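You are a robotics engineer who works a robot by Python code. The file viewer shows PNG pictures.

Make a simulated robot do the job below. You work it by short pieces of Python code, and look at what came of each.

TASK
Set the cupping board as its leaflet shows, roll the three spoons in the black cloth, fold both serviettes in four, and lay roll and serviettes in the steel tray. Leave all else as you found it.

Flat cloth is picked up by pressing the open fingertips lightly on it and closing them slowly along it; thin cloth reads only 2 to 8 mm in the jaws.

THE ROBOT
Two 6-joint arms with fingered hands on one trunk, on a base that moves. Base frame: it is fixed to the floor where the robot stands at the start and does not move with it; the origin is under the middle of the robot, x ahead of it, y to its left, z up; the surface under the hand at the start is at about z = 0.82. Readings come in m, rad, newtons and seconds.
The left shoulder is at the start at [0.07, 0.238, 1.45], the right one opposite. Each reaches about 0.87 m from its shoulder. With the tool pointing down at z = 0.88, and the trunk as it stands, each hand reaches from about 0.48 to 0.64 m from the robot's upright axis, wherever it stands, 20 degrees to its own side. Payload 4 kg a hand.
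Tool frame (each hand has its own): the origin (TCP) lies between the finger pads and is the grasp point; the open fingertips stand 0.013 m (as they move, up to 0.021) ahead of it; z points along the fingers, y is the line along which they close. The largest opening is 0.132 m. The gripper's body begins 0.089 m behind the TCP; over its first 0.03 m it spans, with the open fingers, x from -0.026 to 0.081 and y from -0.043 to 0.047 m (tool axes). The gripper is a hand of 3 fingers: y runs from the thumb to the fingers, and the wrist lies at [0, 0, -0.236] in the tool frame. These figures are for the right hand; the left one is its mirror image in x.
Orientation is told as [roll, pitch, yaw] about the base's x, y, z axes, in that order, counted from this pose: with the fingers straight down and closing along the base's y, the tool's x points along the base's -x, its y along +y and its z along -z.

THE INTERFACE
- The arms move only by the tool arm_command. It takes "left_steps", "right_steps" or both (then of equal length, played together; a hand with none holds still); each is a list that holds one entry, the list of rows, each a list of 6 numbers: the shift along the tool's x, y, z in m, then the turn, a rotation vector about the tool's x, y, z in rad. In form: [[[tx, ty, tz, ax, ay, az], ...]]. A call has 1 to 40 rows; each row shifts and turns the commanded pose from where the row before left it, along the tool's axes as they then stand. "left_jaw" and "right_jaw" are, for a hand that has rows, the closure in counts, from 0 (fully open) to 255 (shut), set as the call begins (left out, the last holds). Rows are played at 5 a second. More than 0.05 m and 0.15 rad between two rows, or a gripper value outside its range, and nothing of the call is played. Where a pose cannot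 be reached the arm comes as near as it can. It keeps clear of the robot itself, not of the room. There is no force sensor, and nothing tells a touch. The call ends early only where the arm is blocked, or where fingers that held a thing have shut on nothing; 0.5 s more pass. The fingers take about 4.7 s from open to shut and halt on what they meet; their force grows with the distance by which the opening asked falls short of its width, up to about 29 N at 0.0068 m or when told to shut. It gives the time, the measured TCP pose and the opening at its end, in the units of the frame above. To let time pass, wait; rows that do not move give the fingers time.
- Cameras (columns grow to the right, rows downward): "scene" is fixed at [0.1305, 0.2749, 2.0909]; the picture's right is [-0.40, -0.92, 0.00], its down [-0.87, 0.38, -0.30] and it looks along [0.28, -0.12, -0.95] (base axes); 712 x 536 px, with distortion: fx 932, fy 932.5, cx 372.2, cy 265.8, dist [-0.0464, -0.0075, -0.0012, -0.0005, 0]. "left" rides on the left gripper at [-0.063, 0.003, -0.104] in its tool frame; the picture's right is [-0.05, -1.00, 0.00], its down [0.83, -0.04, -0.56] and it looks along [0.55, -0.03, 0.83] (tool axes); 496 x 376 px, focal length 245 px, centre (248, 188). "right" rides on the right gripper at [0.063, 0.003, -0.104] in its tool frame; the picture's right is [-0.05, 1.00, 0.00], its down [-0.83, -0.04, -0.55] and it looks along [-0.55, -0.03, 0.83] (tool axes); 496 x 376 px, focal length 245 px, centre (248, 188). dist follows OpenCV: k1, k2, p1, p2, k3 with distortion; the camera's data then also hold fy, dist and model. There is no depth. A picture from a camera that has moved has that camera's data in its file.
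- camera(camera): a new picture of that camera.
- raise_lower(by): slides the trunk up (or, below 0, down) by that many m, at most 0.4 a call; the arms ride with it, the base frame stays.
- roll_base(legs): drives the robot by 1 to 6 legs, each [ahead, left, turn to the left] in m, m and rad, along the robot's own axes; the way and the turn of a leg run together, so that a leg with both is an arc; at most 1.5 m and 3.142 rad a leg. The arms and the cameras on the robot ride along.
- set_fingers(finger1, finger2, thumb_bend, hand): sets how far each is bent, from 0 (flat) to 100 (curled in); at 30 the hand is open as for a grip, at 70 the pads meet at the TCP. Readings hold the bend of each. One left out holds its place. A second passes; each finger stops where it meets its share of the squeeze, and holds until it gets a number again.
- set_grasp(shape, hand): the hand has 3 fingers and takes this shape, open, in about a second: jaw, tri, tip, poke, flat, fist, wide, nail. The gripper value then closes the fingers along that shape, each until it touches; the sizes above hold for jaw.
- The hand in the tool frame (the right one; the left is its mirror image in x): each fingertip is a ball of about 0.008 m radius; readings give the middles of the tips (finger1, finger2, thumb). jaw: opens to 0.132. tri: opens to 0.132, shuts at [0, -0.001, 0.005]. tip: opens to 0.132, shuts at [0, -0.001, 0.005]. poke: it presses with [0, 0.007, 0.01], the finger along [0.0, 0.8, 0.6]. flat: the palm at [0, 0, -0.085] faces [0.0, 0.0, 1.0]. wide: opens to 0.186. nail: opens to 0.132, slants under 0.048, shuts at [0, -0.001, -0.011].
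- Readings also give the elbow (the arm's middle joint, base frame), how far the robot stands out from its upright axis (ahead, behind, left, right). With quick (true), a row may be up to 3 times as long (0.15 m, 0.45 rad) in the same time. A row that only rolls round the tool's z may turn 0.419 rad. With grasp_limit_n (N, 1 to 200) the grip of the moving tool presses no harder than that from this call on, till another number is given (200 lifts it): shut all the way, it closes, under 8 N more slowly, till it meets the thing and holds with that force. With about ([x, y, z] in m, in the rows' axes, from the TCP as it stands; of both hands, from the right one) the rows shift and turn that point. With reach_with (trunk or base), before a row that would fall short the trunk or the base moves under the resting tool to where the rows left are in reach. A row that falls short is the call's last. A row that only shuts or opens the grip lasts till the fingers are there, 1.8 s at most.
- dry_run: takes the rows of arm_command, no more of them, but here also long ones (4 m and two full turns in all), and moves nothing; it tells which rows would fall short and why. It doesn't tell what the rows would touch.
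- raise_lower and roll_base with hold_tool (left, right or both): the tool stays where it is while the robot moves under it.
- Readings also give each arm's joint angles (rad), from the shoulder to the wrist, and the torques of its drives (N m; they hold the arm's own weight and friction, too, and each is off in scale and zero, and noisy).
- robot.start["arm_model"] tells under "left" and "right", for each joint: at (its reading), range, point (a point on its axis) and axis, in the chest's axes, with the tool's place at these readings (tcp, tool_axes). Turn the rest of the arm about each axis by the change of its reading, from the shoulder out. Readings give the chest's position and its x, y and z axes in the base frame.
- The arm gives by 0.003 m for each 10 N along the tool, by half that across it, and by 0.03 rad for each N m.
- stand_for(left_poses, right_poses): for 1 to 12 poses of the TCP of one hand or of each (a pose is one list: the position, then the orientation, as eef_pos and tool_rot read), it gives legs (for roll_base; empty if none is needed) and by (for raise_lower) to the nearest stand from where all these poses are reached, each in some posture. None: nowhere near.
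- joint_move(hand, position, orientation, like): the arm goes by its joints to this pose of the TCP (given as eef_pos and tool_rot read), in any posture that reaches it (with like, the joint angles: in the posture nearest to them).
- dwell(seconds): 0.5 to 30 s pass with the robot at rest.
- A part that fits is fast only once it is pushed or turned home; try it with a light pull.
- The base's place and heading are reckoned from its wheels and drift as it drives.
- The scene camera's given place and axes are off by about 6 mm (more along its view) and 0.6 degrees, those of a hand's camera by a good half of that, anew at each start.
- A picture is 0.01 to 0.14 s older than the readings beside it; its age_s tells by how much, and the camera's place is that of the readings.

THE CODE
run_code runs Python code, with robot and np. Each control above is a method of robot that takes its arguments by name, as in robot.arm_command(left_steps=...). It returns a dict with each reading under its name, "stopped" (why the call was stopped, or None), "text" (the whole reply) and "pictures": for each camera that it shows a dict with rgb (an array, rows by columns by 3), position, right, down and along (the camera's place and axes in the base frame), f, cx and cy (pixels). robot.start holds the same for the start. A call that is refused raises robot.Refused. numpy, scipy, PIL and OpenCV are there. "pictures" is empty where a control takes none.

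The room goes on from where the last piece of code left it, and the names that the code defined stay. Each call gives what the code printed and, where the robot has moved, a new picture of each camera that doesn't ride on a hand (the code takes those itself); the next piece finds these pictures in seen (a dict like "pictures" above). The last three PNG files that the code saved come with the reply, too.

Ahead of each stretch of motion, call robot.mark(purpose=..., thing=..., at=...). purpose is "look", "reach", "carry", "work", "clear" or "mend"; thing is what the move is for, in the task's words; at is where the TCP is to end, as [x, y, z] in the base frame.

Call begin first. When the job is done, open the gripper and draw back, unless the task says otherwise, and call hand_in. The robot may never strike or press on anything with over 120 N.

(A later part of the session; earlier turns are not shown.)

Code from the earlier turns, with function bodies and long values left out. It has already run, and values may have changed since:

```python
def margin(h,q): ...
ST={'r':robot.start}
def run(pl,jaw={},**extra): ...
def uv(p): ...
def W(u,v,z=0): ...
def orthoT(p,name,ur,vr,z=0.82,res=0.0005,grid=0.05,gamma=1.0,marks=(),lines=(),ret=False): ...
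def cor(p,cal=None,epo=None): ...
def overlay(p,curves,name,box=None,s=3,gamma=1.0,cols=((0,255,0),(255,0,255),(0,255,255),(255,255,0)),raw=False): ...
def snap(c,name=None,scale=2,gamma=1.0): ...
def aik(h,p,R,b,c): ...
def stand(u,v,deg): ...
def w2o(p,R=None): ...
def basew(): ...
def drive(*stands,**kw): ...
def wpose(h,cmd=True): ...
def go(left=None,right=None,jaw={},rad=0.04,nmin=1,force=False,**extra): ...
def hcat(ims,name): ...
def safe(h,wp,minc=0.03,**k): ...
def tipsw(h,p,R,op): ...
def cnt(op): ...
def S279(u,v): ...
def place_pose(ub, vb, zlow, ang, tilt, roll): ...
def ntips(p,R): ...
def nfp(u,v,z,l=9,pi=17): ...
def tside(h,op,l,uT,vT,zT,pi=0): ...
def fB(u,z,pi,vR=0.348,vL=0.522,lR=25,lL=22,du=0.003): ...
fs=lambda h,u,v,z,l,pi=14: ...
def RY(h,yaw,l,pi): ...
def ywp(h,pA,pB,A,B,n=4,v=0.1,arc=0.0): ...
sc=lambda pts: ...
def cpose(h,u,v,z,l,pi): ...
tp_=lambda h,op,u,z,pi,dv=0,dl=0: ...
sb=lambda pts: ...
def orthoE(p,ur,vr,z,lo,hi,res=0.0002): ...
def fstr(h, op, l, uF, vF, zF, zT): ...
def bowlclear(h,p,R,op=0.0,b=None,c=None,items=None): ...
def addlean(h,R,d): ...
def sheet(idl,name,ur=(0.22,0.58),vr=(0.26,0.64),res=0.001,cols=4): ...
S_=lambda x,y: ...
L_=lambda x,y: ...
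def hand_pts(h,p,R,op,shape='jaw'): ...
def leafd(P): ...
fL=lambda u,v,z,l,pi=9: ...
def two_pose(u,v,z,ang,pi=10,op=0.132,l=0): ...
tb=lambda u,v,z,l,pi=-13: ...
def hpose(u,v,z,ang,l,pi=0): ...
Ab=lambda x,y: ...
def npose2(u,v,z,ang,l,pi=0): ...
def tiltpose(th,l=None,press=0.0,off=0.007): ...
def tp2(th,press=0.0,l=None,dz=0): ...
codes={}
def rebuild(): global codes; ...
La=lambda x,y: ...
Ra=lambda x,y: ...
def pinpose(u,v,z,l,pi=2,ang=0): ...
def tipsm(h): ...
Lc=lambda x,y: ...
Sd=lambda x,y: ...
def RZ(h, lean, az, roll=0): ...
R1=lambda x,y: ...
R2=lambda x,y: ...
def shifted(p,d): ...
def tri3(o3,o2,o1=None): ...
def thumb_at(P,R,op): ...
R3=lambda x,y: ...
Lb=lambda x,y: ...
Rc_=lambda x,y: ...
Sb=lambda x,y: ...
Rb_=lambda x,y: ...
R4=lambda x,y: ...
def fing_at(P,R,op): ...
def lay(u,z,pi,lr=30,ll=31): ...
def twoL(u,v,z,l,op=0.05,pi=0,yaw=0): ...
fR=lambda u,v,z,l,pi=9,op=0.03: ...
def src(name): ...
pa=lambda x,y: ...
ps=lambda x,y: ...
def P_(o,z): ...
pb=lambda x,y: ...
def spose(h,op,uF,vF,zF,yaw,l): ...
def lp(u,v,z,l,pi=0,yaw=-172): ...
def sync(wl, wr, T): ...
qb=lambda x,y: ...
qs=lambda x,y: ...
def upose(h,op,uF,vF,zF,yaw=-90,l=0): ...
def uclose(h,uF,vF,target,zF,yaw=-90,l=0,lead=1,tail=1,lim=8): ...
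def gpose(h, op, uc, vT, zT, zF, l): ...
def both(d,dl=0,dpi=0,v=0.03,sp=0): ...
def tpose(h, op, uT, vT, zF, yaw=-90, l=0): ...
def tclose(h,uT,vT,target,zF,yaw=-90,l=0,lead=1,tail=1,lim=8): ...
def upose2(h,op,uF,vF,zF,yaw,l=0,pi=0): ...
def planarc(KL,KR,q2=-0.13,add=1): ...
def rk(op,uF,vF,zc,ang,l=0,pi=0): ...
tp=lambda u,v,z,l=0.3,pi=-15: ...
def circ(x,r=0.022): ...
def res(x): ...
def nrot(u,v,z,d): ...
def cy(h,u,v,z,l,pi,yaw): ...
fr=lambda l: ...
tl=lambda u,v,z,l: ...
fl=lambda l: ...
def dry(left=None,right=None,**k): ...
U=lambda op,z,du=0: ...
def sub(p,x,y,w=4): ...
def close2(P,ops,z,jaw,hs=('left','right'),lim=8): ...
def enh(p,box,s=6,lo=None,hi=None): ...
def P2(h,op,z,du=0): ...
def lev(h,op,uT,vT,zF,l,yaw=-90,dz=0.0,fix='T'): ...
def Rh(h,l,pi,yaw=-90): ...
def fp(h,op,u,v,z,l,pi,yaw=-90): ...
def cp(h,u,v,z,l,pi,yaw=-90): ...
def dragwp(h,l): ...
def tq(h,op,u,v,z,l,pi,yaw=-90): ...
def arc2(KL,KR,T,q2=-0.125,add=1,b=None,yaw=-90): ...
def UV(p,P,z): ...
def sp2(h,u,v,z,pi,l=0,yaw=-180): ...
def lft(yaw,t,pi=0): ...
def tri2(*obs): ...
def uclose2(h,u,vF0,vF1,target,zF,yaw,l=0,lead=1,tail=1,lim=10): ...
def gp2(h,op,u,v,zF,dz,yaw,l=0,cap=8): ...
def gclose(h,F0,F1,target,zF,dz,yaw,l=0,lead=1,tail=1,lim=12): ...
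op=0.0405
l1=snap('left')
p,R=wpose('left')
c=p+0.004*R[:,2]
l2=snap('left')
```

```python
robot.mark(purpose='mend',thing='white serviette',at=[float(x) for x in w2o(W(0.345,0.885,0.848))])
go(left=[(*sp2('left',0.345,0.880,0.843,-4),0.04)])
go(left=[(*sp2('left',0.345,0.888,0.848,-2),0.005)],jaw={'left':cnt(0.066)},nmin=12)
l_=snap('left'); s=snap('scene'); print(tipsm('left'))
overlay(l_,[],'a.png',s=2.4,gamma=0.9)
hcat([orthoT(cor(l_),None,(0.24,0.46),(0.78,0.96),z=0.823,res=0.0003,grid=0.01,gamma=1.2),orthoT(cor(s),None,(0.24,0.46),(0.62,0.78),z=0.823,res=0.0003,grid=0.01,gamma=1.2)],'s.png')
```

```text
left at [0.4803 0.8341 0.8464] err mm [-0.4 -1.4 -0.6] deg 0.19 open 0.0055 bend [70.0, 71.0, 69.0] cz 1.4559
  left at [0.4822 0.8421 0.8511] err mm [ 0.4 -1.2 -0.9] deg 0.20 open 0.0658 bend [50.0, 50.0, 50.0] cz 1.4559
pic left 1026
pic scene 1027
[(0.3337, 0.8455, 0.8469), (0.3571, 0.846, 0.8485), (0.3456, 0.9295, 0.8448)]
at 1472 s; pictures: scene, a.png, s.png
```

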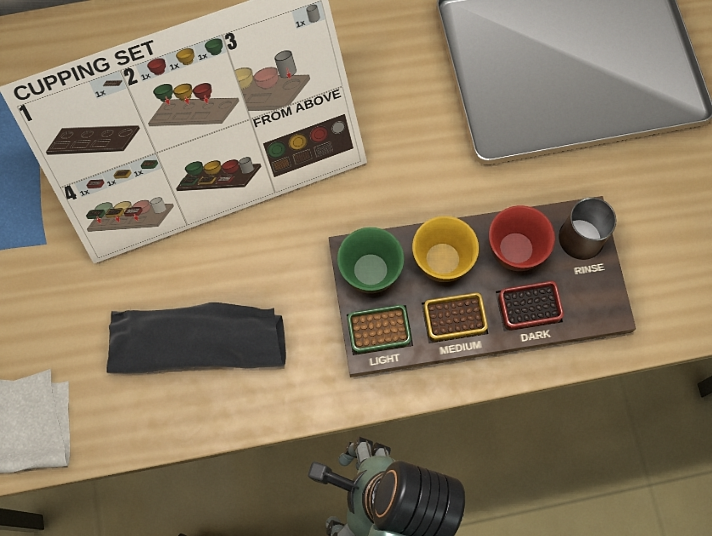

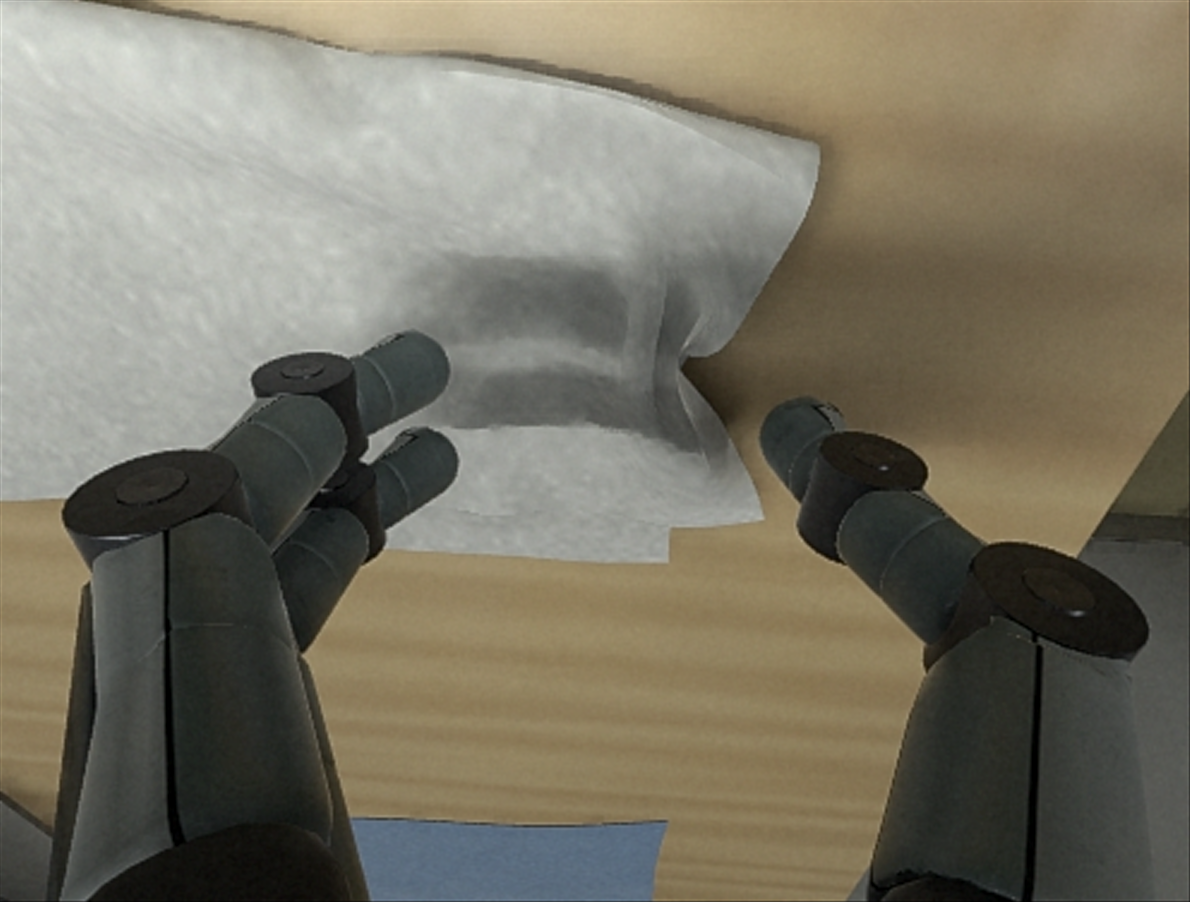

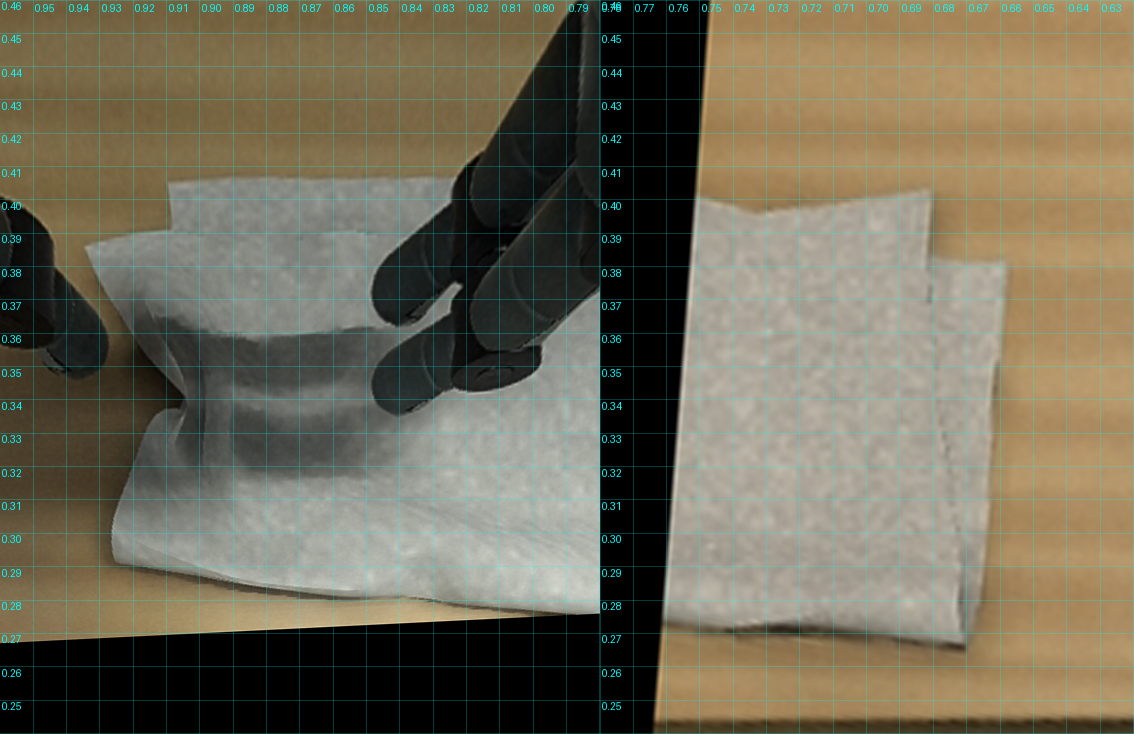

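```python
ks=[k for k,c in codes.items() if 'tq(' in c]; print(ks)
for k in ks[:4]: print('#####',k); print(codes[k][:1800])
def chk(h,P,st,c):
    out=[]
    for p in P:
        q=aik(h,*p,np.array(stand(*st)) if st is not None else basew(),c)
        out.append(None if q is None else (round(float(q[1]),2),round(float(np.delete(margin(h,q),1).min()),2)))
    return out
P=[fp('left',0.066,0.382,0.669,0.828,18,5,-180),fp('left',0.066,0.345,1.03,0.828,0,5,-180),tq('left',0.05,0.345,1.085,0.7865,0,-46,-180),sp2('left',0.345,0.96,0.94,0),sp2('left',0.335,0.865,0.845,28)]
for st,c in [(None,1.456),(None,1.36),(None,1.30),((-0.06,0.70,-15),1.456),((-0.06,0.66,-10),1.456),((-0.06,0.66,-5),1.40),((-0.04,0.60,0),1.40),((-0.04,0.60,0),1.456),((-0.06,0.72,-20),1.40)]:
    print(st,c,chk('left',P,st,c))
```

```text
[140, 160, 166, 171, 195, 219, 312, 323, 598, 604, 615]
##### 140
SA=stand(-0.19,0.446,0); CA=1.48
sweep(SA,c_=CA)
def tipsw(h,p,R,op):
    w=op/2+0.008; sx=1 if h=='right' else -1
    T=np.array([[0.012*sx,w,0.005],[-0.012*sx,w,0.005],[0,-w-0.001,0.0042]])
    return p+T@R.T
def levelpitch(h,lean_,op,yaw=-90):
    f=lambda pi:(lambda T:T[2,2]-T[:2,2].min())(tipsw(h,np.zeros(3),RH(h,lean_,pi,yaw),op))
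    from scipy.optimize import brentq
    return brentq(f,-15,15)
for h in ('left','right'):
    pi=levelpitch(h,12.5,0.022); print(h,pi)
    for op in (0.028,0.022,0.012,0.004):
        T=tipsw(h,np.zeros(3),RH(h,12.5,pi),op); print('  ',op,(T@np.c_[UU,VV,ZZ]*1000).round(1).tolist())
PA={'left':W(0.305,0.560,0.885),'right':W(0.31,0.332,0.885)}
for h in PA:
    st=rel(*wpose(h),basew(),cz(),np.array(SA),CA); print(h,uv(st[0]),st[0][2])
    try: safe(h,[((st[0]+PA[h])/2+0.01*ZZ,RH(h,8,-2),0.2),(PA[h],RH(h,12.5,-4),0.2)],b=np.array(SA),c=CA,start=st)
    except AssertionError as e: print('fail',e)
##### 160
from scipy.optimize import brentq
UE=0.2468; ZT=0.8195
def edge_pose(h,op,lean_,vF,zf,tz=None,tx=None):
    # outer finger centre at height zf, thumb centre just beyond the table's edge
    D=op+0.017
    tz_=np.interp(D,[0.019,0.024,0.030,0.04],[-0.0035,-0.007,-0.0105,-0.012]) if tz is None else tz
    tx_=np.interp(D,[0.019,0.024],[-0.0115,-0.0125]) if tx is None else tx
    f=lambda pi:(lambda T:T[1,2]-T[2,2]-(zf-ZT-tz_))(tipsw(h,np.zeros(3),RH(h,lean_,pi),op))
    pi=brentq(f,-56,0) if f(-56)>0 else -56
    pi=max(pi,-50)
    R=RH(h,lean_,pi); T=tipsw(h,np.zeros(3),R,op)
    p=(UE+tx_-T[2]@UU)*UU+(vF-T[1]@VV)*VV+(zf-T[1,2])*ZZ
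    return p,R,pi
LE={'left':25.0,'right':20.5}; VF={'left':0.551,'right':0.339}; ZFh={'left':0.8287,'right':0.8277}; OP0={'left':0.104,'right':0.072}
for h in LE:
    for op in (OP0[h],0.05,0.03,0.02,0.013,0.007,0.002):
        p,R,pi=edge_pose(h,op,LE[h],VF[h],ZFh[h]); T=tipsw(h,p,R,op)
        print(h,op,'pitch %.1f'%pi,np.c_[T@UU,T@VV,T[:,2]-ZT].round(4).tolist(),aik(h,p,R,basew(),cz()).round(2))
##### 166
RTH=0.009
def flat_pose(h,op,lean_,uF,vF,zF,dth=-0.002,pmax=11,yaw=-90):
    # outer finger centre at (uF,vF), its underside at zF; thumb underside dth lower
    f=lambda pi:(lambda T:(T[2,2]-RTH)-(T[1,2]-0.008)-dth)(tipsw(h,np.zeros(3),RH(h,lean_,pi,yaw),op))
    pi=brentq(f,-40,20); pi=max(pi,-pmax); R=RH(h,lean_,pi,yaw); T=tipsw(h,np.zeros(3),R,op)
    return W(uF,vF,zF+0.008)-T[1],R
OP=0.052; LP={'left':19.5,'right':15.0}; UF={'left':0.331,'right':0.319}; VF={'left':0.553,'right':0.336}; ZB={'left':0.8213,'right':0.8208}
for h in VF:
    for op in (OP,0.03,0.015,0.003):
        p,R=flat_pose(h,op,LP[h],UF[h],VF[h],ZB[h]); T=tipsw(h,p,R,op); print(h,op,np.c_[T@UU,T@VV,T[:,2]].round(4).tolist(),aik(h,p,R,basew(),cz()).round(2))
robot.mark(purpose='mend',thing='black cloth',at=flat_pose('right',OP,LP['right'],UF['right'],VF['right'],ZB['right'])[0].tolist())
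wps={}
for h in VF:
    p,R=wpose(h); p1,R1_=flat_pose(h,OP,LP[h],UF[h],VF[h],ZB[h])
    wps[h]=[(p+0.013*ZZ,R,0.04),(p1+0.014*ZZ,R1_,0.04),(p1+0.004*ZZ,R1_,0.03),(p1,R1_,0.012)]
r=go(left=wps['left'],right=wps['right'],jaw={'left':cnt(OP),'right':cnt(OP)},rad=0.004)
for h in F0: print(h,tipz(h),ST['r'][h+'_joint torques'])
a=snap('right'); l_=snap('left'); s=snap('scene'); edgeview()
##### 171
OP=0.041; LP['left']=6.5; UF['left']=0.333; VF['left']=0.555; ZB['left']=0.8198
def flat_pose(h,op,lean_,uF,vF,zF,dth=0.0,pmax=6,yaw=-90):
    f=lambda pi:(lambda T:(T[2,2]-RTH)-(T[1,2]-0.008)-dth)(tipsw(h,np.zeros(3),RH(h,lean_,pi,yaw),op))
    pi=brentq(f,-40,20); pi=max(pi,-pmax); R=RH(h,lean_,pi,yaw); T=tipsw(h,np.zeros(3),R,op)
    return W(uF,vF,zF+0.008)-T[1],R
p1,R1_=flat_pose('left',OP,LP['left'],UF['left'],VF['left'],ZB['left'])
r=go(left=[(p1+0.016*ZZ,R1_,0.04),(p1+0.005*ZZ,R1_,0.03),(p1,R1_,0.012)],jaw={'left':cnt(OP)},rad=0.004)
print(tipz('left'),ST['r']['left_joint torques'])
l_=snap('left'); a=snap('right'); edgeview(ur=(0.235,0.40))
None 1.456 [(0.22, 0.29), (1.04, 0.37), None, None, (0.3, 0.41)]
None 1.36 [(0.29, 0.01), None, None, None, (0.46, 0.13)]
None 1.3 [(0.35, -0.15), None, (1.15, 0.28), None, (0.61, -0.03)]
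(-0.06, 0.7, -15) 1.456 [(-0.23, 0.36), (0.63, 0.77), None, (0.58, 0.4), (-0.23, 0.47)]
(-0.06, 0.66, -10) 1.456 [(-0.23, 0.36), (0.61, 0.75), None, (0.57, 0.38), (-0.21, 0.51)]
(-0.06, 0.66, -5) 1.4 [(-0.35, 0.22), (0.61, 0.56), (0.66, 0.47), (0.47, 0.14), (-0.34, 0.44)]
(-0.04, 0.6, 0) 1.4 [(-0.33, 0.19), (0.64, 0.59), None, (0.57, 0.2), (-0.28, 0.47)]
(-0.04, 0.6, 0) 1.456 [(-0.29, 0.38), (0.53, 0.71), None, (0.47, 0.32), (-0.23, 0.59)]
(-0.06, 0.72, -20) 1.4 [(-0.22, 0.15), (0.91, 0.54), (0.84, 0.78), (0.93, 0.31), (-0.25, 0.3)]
at 1472 s; pictures: none, as the robot has not moved
```

```python
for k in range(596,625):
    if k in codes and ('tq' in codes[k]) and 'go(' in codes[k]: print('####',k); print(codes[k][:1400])
def scan(h,P,us,vs,ds,cs,top=8):
    res=[]
    for u_ in us:
        for v_ in vs:
            for d_ in ds:
                for c_ in cs:
                    b=np.array(stand(u_,v_,d_)); m=9
                    for p in P:
                        q=aik(h,*p,b,c_)
                        if q is None: m=-9; break
                        m=min(m,q[1]+0.16,1.25-q[1],np.delete(margin(h,q),1).min())
                    res.append((round(float(m),2),round(float(u_),2),round(float(v_),2),int(d_),c_))
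    res.sort(reverse=True); return res[:top]
P=[fp('left',0.066,0.345,1.03,0.828,0,5,-180),tq('left',0.05,0.345,1.085,0.7865,0,-46,-180),sp2('left',0.345,1.05,0.87,-35),sp2('left',0.345,0.96,0.94,-5),sp2('left',0.335,0.865,0.845,22)]
print(scan('left',P,[-0.1,-0.06,-0.02,0.02],np.arange(0.5,0.9,0.04),range(-50,11,5),[1.456,1.42,1.38],12))
```

```text
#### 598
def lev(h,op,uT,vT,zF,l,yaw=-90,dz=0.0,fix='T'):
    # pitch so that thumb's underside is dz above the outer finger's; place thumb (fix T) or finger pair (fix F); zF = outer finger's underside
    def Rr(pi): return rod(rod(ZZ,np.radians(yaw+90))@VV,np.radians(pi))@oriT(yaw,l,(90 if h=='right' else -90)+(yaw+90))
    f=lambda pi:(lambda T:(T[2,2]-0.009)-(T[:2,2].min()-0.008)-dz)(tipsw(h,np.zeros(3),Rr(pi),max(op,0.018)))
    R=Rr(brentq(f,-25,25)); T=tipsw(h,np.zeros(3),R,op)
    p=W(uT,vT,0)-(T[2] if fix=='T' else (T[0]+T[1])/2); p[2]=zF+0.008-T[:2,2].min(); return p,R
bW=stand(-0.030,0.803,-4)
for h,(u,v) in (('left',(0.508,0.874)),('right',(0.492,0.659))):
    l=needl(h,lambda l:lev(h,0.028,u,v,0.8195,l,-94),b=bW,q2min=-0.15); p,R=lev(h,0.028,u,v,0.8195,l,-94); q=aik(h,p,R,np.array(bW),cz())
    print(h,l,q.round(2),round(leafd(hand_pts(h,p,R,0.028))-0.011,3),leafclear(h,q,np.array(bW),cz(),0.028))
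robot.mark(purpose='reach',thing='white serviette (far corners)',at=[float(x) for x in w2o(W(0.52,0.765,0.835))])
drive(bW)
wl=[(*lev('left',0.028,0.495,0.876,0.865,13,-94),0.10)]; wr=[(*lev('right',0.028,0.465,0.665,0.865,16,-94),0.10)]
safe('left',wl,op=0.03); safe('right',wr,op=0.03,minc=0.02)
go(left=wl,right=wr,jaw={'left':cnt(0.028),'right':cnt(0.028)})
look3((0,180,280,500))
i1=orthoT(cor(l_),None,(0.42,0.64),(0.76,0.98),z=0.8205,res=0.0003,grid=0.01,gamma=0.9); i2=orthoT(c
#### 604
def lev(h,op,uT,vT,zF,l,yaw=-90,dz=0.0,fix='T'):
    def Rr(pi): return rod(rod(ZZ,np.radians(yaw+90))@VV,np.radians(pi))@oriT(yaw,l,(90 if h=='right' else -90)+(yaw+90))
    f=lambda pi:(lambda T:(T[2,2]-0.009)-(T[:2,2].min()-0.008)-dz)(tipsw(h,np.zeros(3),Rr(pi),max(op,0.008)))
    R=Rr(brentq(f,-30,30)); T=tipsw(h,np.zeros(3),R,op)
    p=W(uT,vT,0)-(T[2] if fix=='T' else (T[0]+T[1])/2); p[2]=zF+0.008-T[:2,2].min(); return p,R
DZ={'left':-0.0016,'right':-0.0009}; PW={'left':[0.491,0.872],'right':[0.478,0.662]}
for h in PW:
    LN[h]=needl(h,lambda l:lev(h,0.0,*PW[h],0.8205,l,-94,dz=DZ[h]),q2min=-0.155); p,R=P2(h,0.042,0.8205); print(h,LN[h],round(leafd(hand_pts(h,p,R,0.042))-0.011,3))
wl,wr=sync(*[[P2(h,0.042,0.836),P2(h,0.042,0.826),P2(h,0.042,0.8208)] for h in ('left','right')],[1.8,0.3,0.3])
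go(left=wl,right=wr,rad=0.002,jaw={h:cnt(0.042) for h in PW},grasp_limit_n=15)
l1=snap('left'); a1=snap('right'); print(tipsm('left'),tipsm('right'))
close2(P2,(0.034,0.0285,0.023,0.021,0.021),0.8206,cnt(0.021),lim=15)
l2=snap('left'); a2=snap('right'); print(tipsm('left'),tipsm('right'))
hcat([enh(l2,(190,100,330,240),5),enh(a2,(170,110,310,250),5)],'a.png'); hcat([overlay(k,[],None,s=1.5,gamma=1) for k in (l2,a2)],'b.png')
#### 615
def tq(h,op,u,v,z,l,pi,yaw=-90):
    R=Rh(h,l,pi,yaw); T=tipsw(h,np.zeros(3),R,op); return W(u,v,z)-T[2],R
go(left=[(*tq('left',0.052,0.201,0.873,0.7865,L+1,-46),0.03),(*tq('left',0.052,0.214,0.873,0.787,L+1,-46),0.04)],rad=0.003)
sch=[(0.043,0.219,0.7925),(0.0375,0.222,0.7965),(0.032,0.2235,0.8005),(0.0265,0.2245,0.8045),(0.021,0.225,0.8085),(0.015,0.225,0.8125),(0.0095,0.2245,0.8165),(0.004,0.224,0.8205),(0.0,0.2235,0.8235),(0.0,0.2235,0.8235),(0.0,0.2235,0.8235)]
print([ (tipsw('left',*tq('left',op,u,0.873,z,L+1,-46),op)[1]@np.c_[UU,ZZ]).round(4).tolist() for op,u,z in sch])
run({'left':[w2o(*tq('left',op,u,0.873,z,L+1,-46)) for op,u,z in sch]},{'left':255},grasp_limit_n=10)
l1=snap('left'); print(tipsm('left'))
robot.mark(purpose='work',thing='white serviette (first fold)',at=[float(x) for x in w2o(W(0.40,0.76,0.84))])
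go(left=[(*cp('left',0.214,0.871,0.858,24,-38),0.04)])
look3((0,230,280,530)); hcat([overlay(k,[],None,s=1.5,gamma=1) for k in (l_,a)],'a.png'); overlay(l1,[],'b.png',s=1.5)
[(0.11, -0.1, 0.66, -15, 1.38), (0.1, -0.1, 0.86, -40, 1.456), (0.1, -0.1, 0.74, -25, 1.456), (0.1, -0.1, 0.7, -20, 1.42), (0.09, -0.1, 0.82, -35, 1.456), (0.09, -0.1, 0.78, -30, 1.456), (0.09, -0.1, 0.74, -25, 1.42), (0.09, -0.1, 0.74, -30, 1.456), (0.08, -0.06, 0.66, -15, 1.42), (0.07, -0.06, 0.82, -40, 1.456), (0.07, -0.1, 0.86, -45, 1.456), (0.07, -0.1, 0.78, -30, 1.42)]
at 1472 s; pictures: none, as the robot has not moved
```

```python
op=0.066
robot.mark(purpose='mend',thing='white serviette',at=[float(x) for x in w2o(fp('left',op,0.383,0.669,0.828,18,5,-180)[0])])
wl=[(*fp('left',op,0.365,0.83,0.875,4,2,-180),0.1),(*fp('left',op,0.39,0.72,0.868,16,5,-180),0.14),(*fp('left',op,0.395,0.693,0.842,18,5,-180),0.07)]
safe('left',wl,0.03,op=op,rad=0.02)
go(left=wl,rad=0.02)
l_=snap('left'); s=snap('scene'); print(tipsm('left'))
overlay(l_,[],'a.png',s=2.4,gamma=0.9)
hcat([orthoT(cor(l_),None,(0.24,0.46),(0.62,0.80),z=0.823,res=0.0003,grid=0.01,gamma=1.2),orthoT(cor(s),None,(0.24,0.46),(0.62,0.78),z=0.823,res=0.0003,grid=0.01,gamma=1.2)],'s.png')
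```

```text
left rows 9 margin 0.24 leaflet (0.146, 'f1', [0.385, 0.733])
  left at [0.499  0.6824 0.8542] err mm [-0.3 -1.7  0.2] deg 0.37 open 0.0658 bend [50.0, 50.0, 50.0] cz 1.4559
pic left 1028
pic scene 1029
[(0.3716, 0.6904, 0.8488), (0.3944, 0.6912, 0.8432), (0.3839, 0.7743, 0.8535)]
at 1474 s; pictures: scene, a.png, s.png
```

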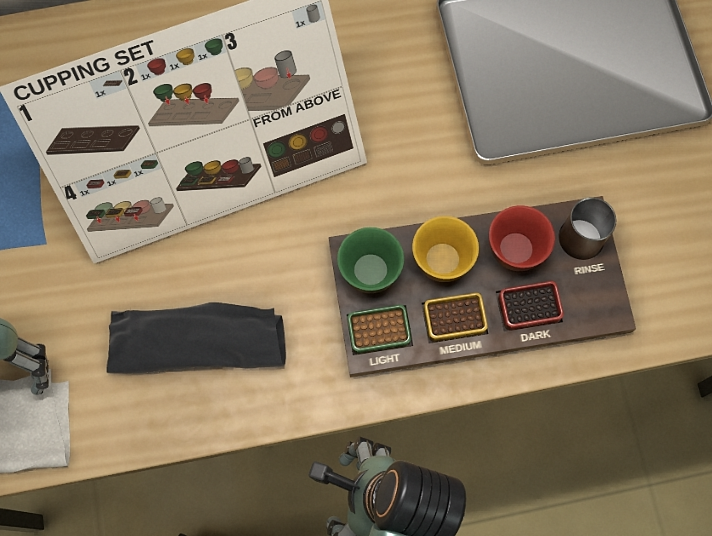

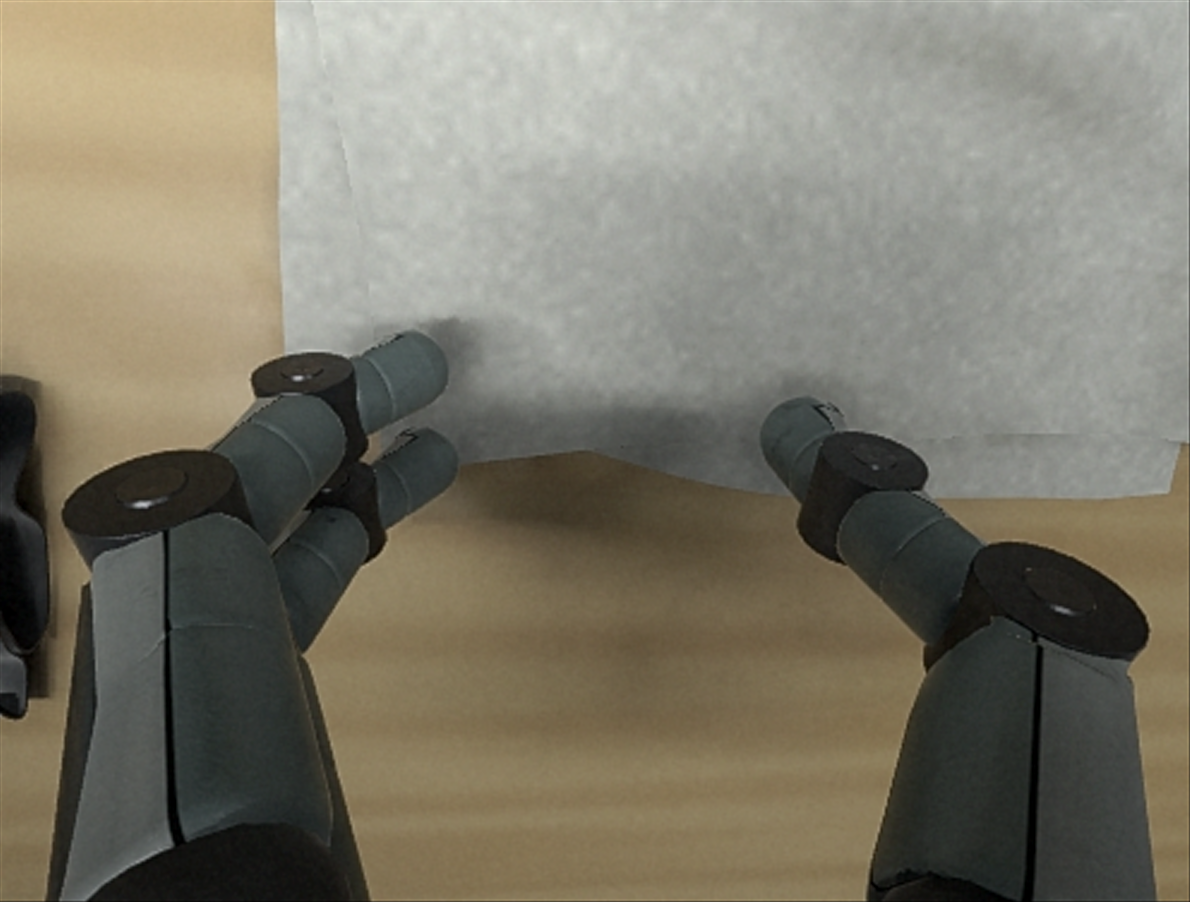

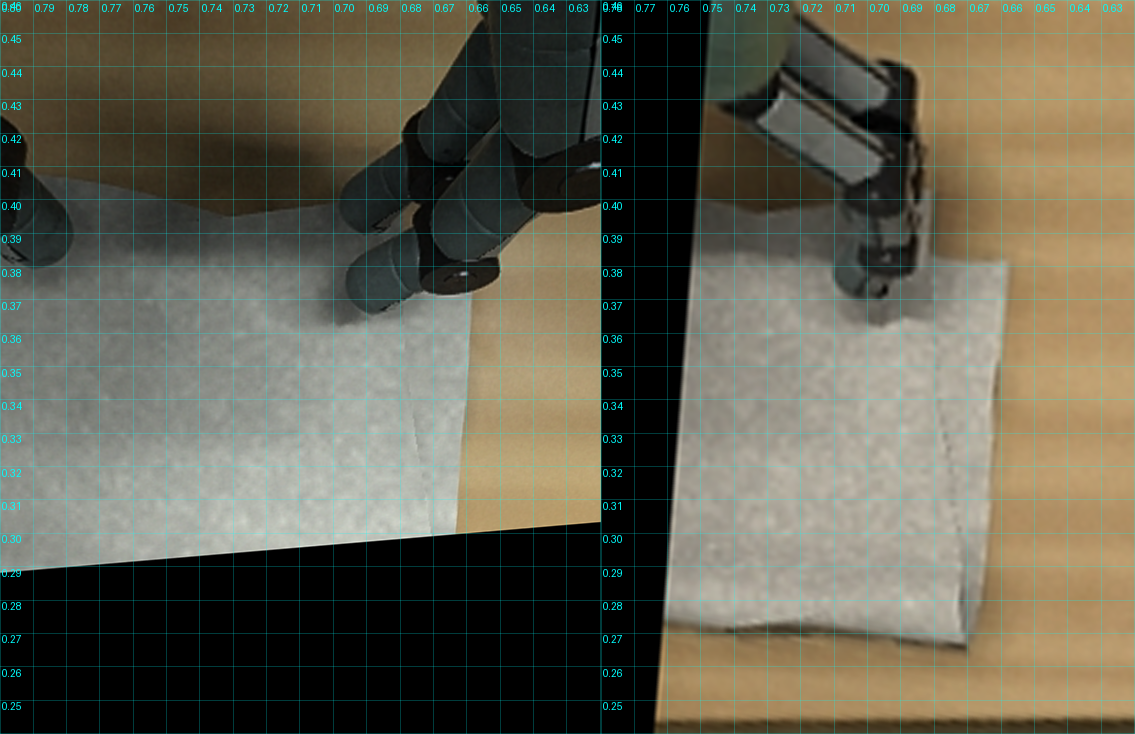

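```python
go(left=[(*fp('left',op,0.3955,0.694,0.833,18,5,-180),0.03),(*fp('left',op,0.3955,0.694,0.8280,18,5,-180),0.015)],rad=0.003)
print(tipsm('left'))
go(left=[(*fp('left',op,0.391,0.676,0.8280,18,5,-180),0.025),(*fp('left',op,0.383,0.663,0.8280,18,5,-180),0.025)],rad=0.005)
l_=snap('left'); s=snap('scene'); print(tipsm('left'))
overlay(l_,[],'a.png',s=2.4,gamma=0.9)
hcat([orthoT(cor(l_),None,(0.24,0.46),(0.62,0.80),z=0.823,res=0.0003,grid=0.01,gamma=1.2),orthoT(cor(s),None,(0.24,0.46),(0.62,0.78),z=0.823,res=0.0003,grid=0.01,gamma=1.2)],'s.png')
```

```text
left at [0.4995 0.6826 0.8418] err mm [-0.5 -2.5  1.8] deg 0.53 open 0.0653 bend [50.0, 51.0, 50.0] cz 1.456
[(0.3721, 0.6907, 0.8367), (0.3952, 0.6925, 0.8304), (0.3844, 0.7745, 0.8408)]
  left at [0.4848 0.6553 0.8422] err mm [ 1.6 -0.9  2.2] deg 0.59 open 0.066 bend [50.0, 50.0, 50.0] cz 1.456
pic left 1030
pic scene 1031
[(0.3616, 0.6615, 0.837), (0.3846, 0.6616, 0.8301), (0.3737, 0.7454, 0.8412)]
at 1477 s; pictures: scene, a.png, s.png
```

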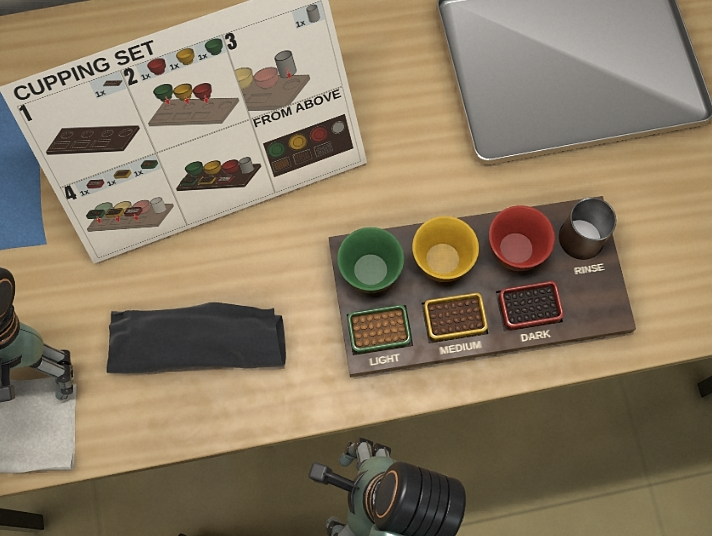

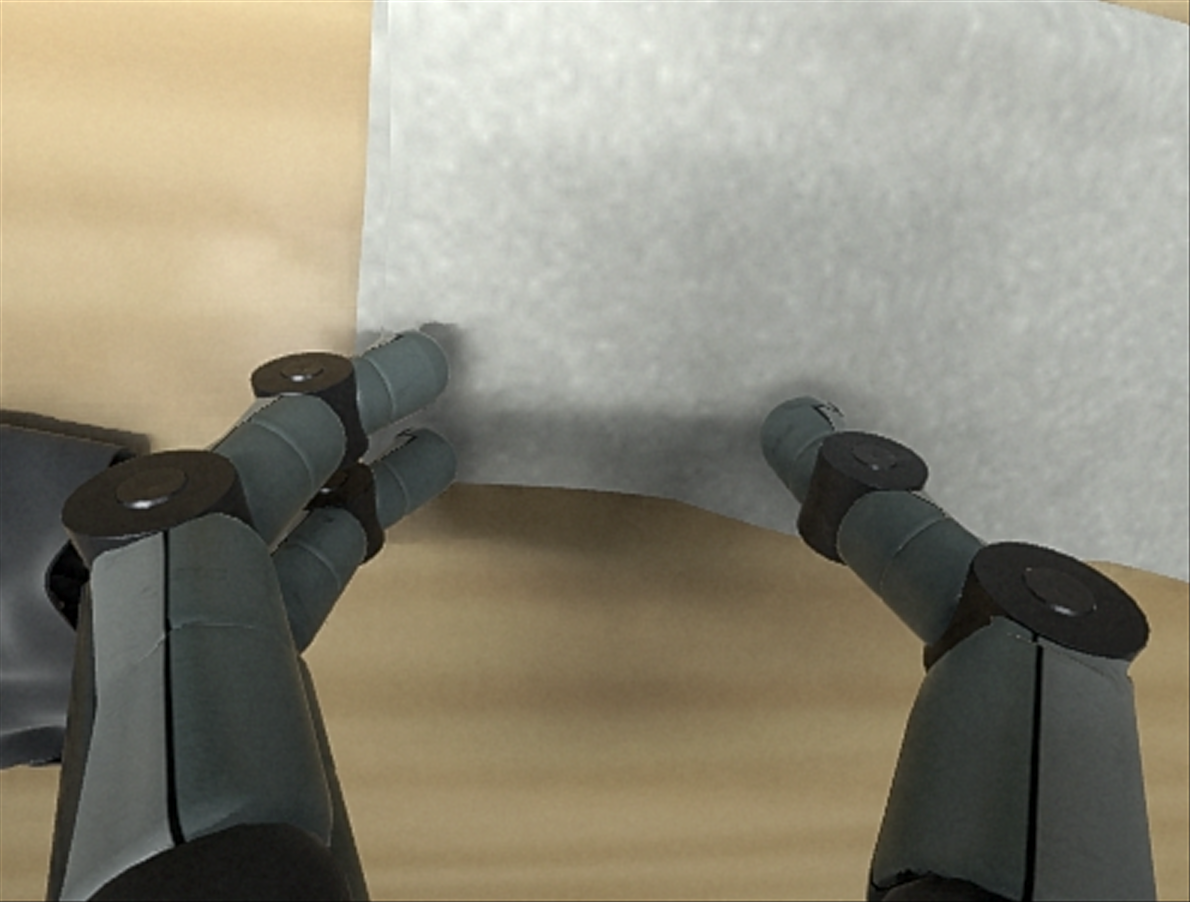

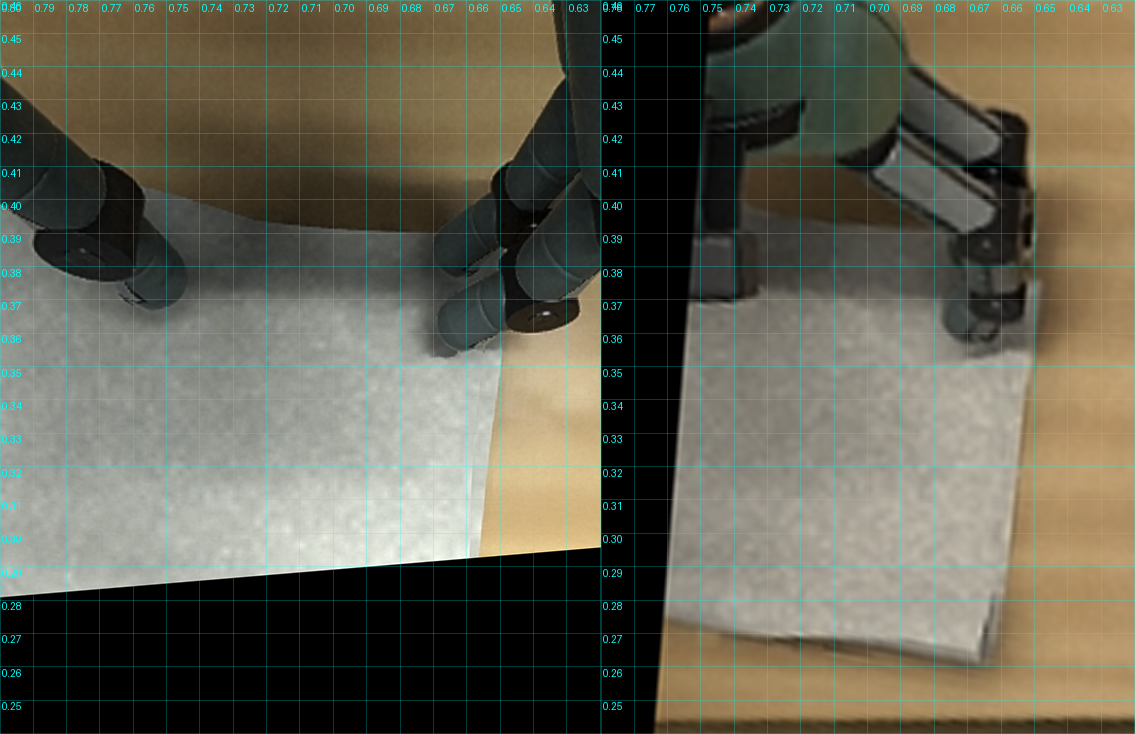

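```python
robot.mark(purpose='reach',thing='white serviette',at=[float(x) for x in w2o(W(0.355,0.87,0.835))])
wl=[(*fp('left',op,0.383,0.663,0.845,18,5,-180),0.05),(*fp('left',op,0.372,0.685,0.885,6,4,-180),0.1)]
safe('left',wl,0.03,op=op,rad=0.02)
go(left=wl,rad=0.02)
l1=snap('left'); s=snap('scene')
drive(stand(-0.1,0.76,-28))
l_=snap('left'); print(tipsm('left'))
overlay(l_,[],'a.png',s=2.4,gamma=0.9)
hcat([orthoT(cor(l_),None,(0.24,0.46),(0.72,0.98),z=0.823,res=0.00035,grid=0.01,gamma=1.2),orthoT(cor(l1),None,(0.24,0.46),(0.62,0.90),z=0.823,res=0.00035,grid=0.01,gamma=1.2)],'s.png')
```

```text
left rows 5 margin 0.24 leaflet (0.146, 'f1', [0.373, 0.703])
  left at [0.4743 0.6785 0.8936] err mm [ 0.3 -1.6 -0.5] deg 0.28 open 0.066 bend [50.0, 50.0, 50.0] cz 1.4559
pic left 1032
pic scene 1033
legs [[-0.08   0.131  0.015]] stopped None now [-0.0983  0.7574] deg -28.2 ep 46 t 1480.4
pic left 1034
[(0.3397, 0.8467, 0.8862), (0.3636, 0.8468, 0.8839), (0.3508, 0.9307, 0.8917)]
at 1480 s; pictures: scene, a.png, s.png
```

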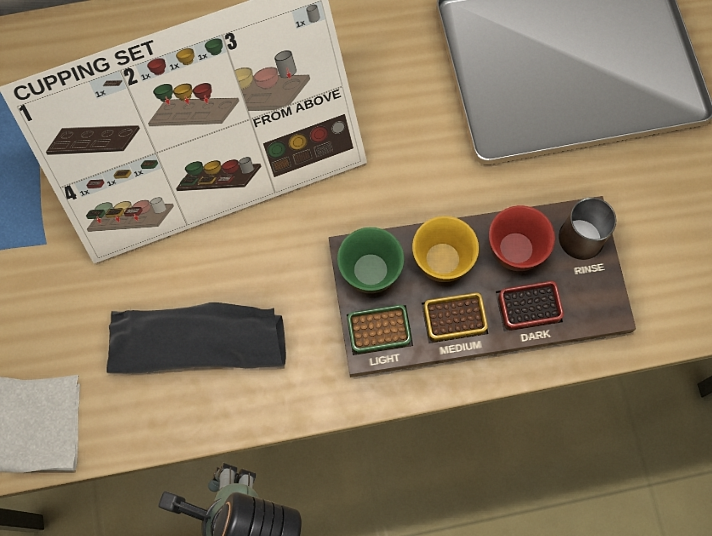

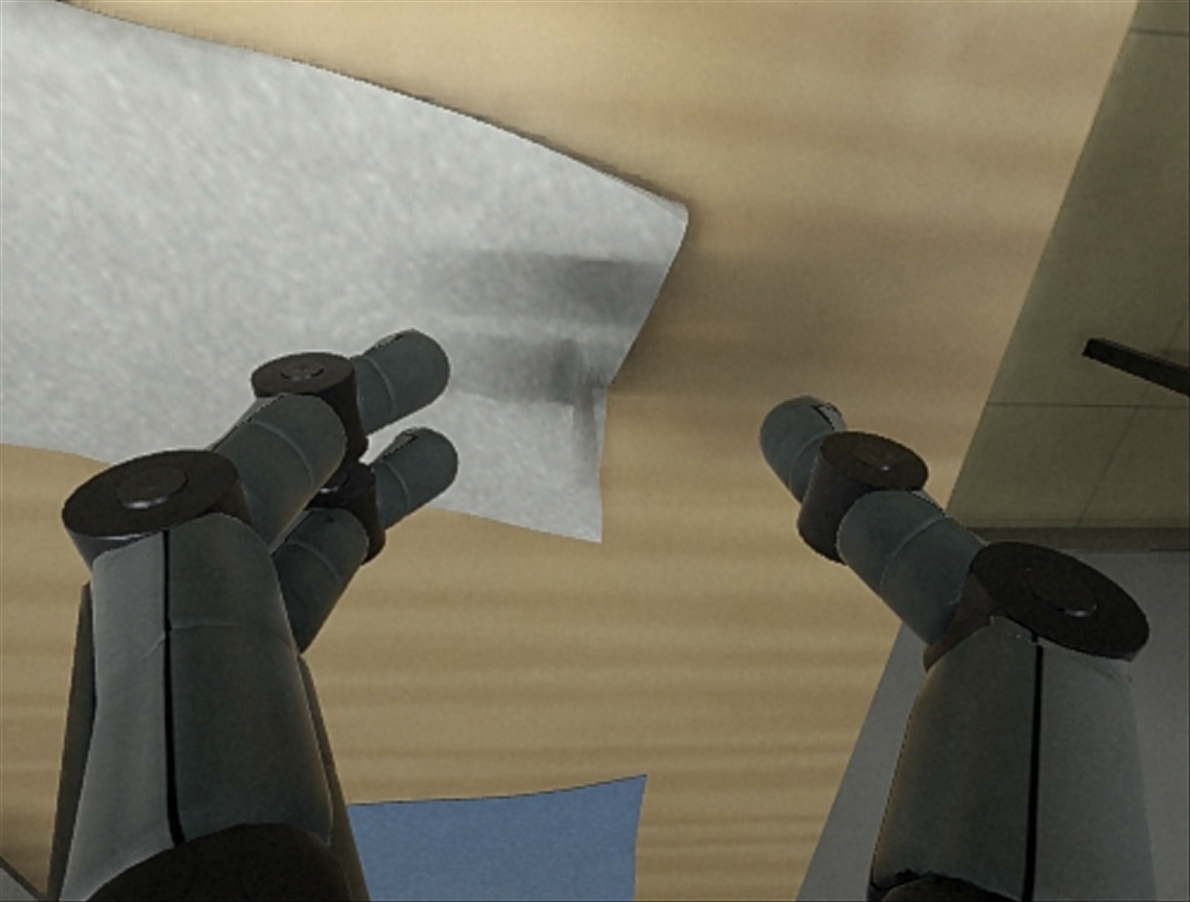

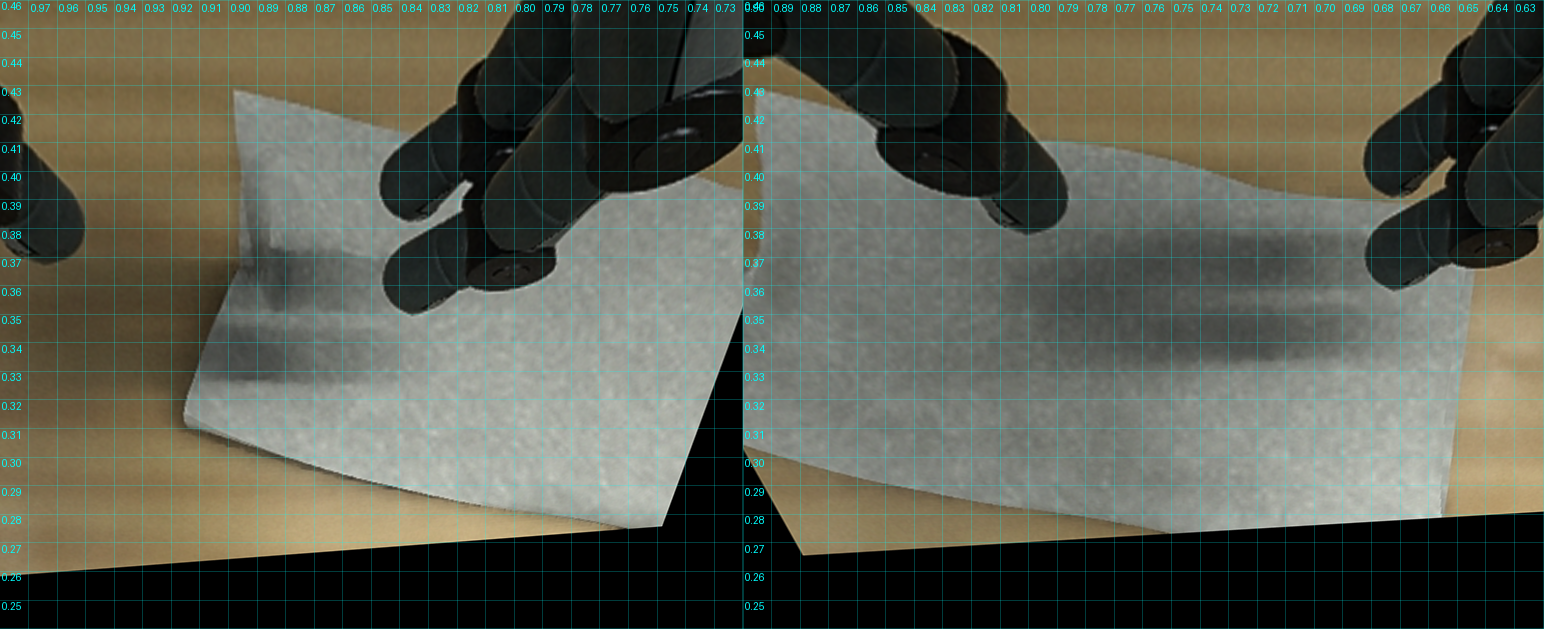

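```python
print(UV(l_,[(1138/2.4,0),(1045/2.4,250/2.4),(948/2.4,510/2.4),(800/2.4,895/2.4)],0.8195))
def fq(h,op,u,v,z,l,pi,yaw=-90):
    R=Rh(h,l,pi,yaw); T=tipsw(h,np.zeros(3),R,op); return W(u,v,z)-(T[0]+T[1])/2,R
robot.mark(purpose='work',thing='white serviette',at=[float(x) for x in w2o(fq('left',op,0.35,1.0,0.829,0,5,-180)[0])])
wl=[(*fq('left',op,0.358,0.846,0.836,0,5,-180),0.06),(*fq('left',op,0.358,0.846,0.8288,0,5,-180),0.018)]
go(left=wl,rad=0.003); print(tipsm('left'))
wl=[(*fq('left',op,0.356,0.93,0.8288,0,5,-180),0.05)]
safe('left',wl,0.03,op=op); go(left=wl)
l_=snap('left'); print(tipsm('left'))
overlay(l_,[],'a.png',s=2.4,gamma=0.9)
orthoT(cor(l_),'s.png',(0.24,0.46),(0.80,1.08),z=0.823,res=0.00035,grid=0.01,gamma=1.2)
```

```text
[(0.254, 1.03), (0.318, 1.032), (0.415, 1.034), (0.693, 1.038)]
  left at [0.4943 0.838  0.839 ] err mm [-0.1 -1.7  1.6] deg 0.12 open 0.0653 bend [50.0, 50.0, 50.0] cz 1.456
[(0.3461, 0.844, 0.8298), (0.3701, 0.8436, 0.8301), (0.3582, 0.9276, 0.838)]
left rows 9 margin 0.42 leaflet (0.271, 'f1', [0.358, 0.895])
  left at [0.5043 0.921  0.8389] err mm [-0.1 -2.2  1.5] deg 0.25 open 0.0656 bend [50.0, 50.0, 50.0] cz 1.4559
pic left 1035
[(0.3438, 0.9285, 0.8315), (0.3682, 0.9272, 0.8301), (0.3562, 1.0112, 0.8378)]
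at 1484 s; pictures: scene, a.png, s.png
```

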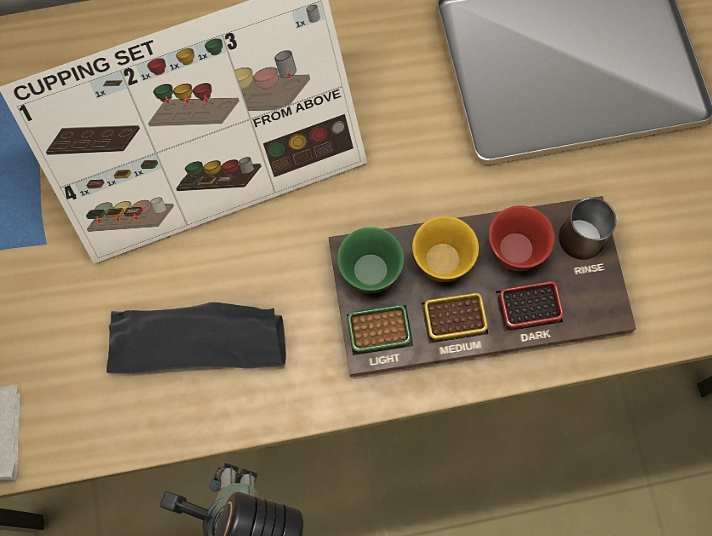

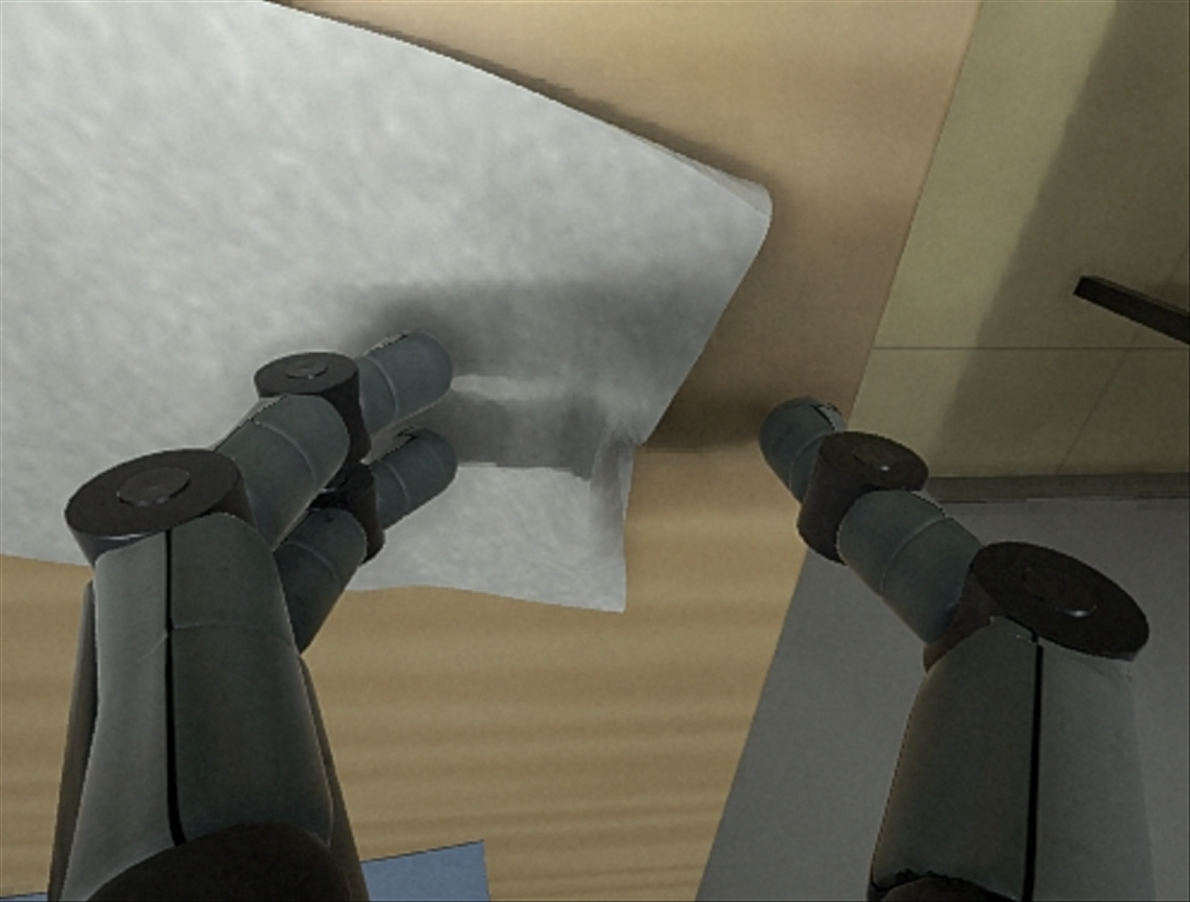

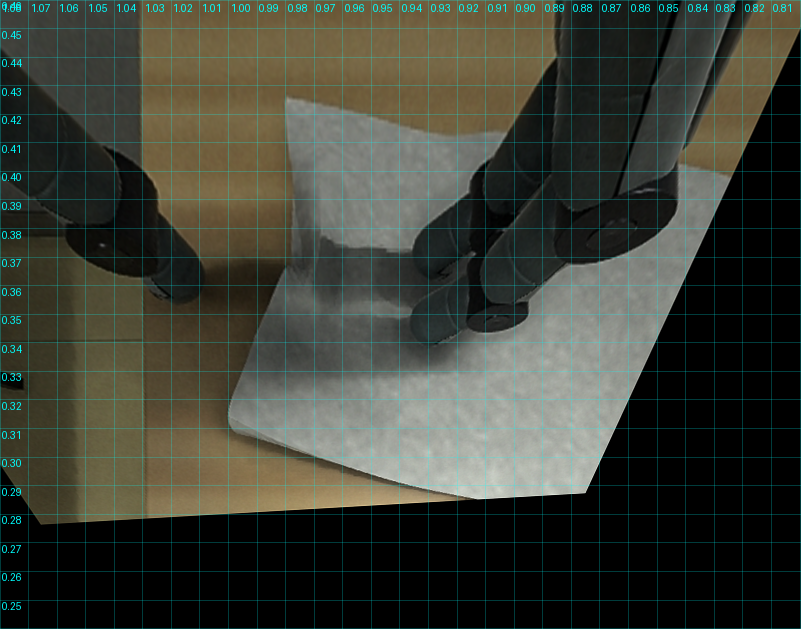

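```python
wl=[(*fq('left',op,0.356,1.028,0.8288,0,5,-173),0.05)]
safe('left',wl,0.03,op=op); go(left=wl)
l_=snap('left'); print(tipsm('left'))
overlay(l_,[],'a.png',s=2.4,gamma=0.9)
orthoT(cor(l_),'s.png',(0.24,0.46),(0.88,1.16),z=0.823,res=0.00035,grid=0.01,gamma=1.2)
```

```text
left rows 11 margin 0.65 leaflet (0.339, 'f1', [0.356, 0.978])
  left at [0.5135 1.0189 0.839 ] err mm [-0.  -1.7  1.6] deg 0.39 open 0.0662 bend [50.0, 49.0, 50.0] cz 1.456
pic left 1036
[(0.344, 1.0255, 0.8316), (0.3672, 1.026, 0.8311), (0.346, 1.1091, 0.8378)]
at 1487 s; pictures: scene, a.png, s.png
```

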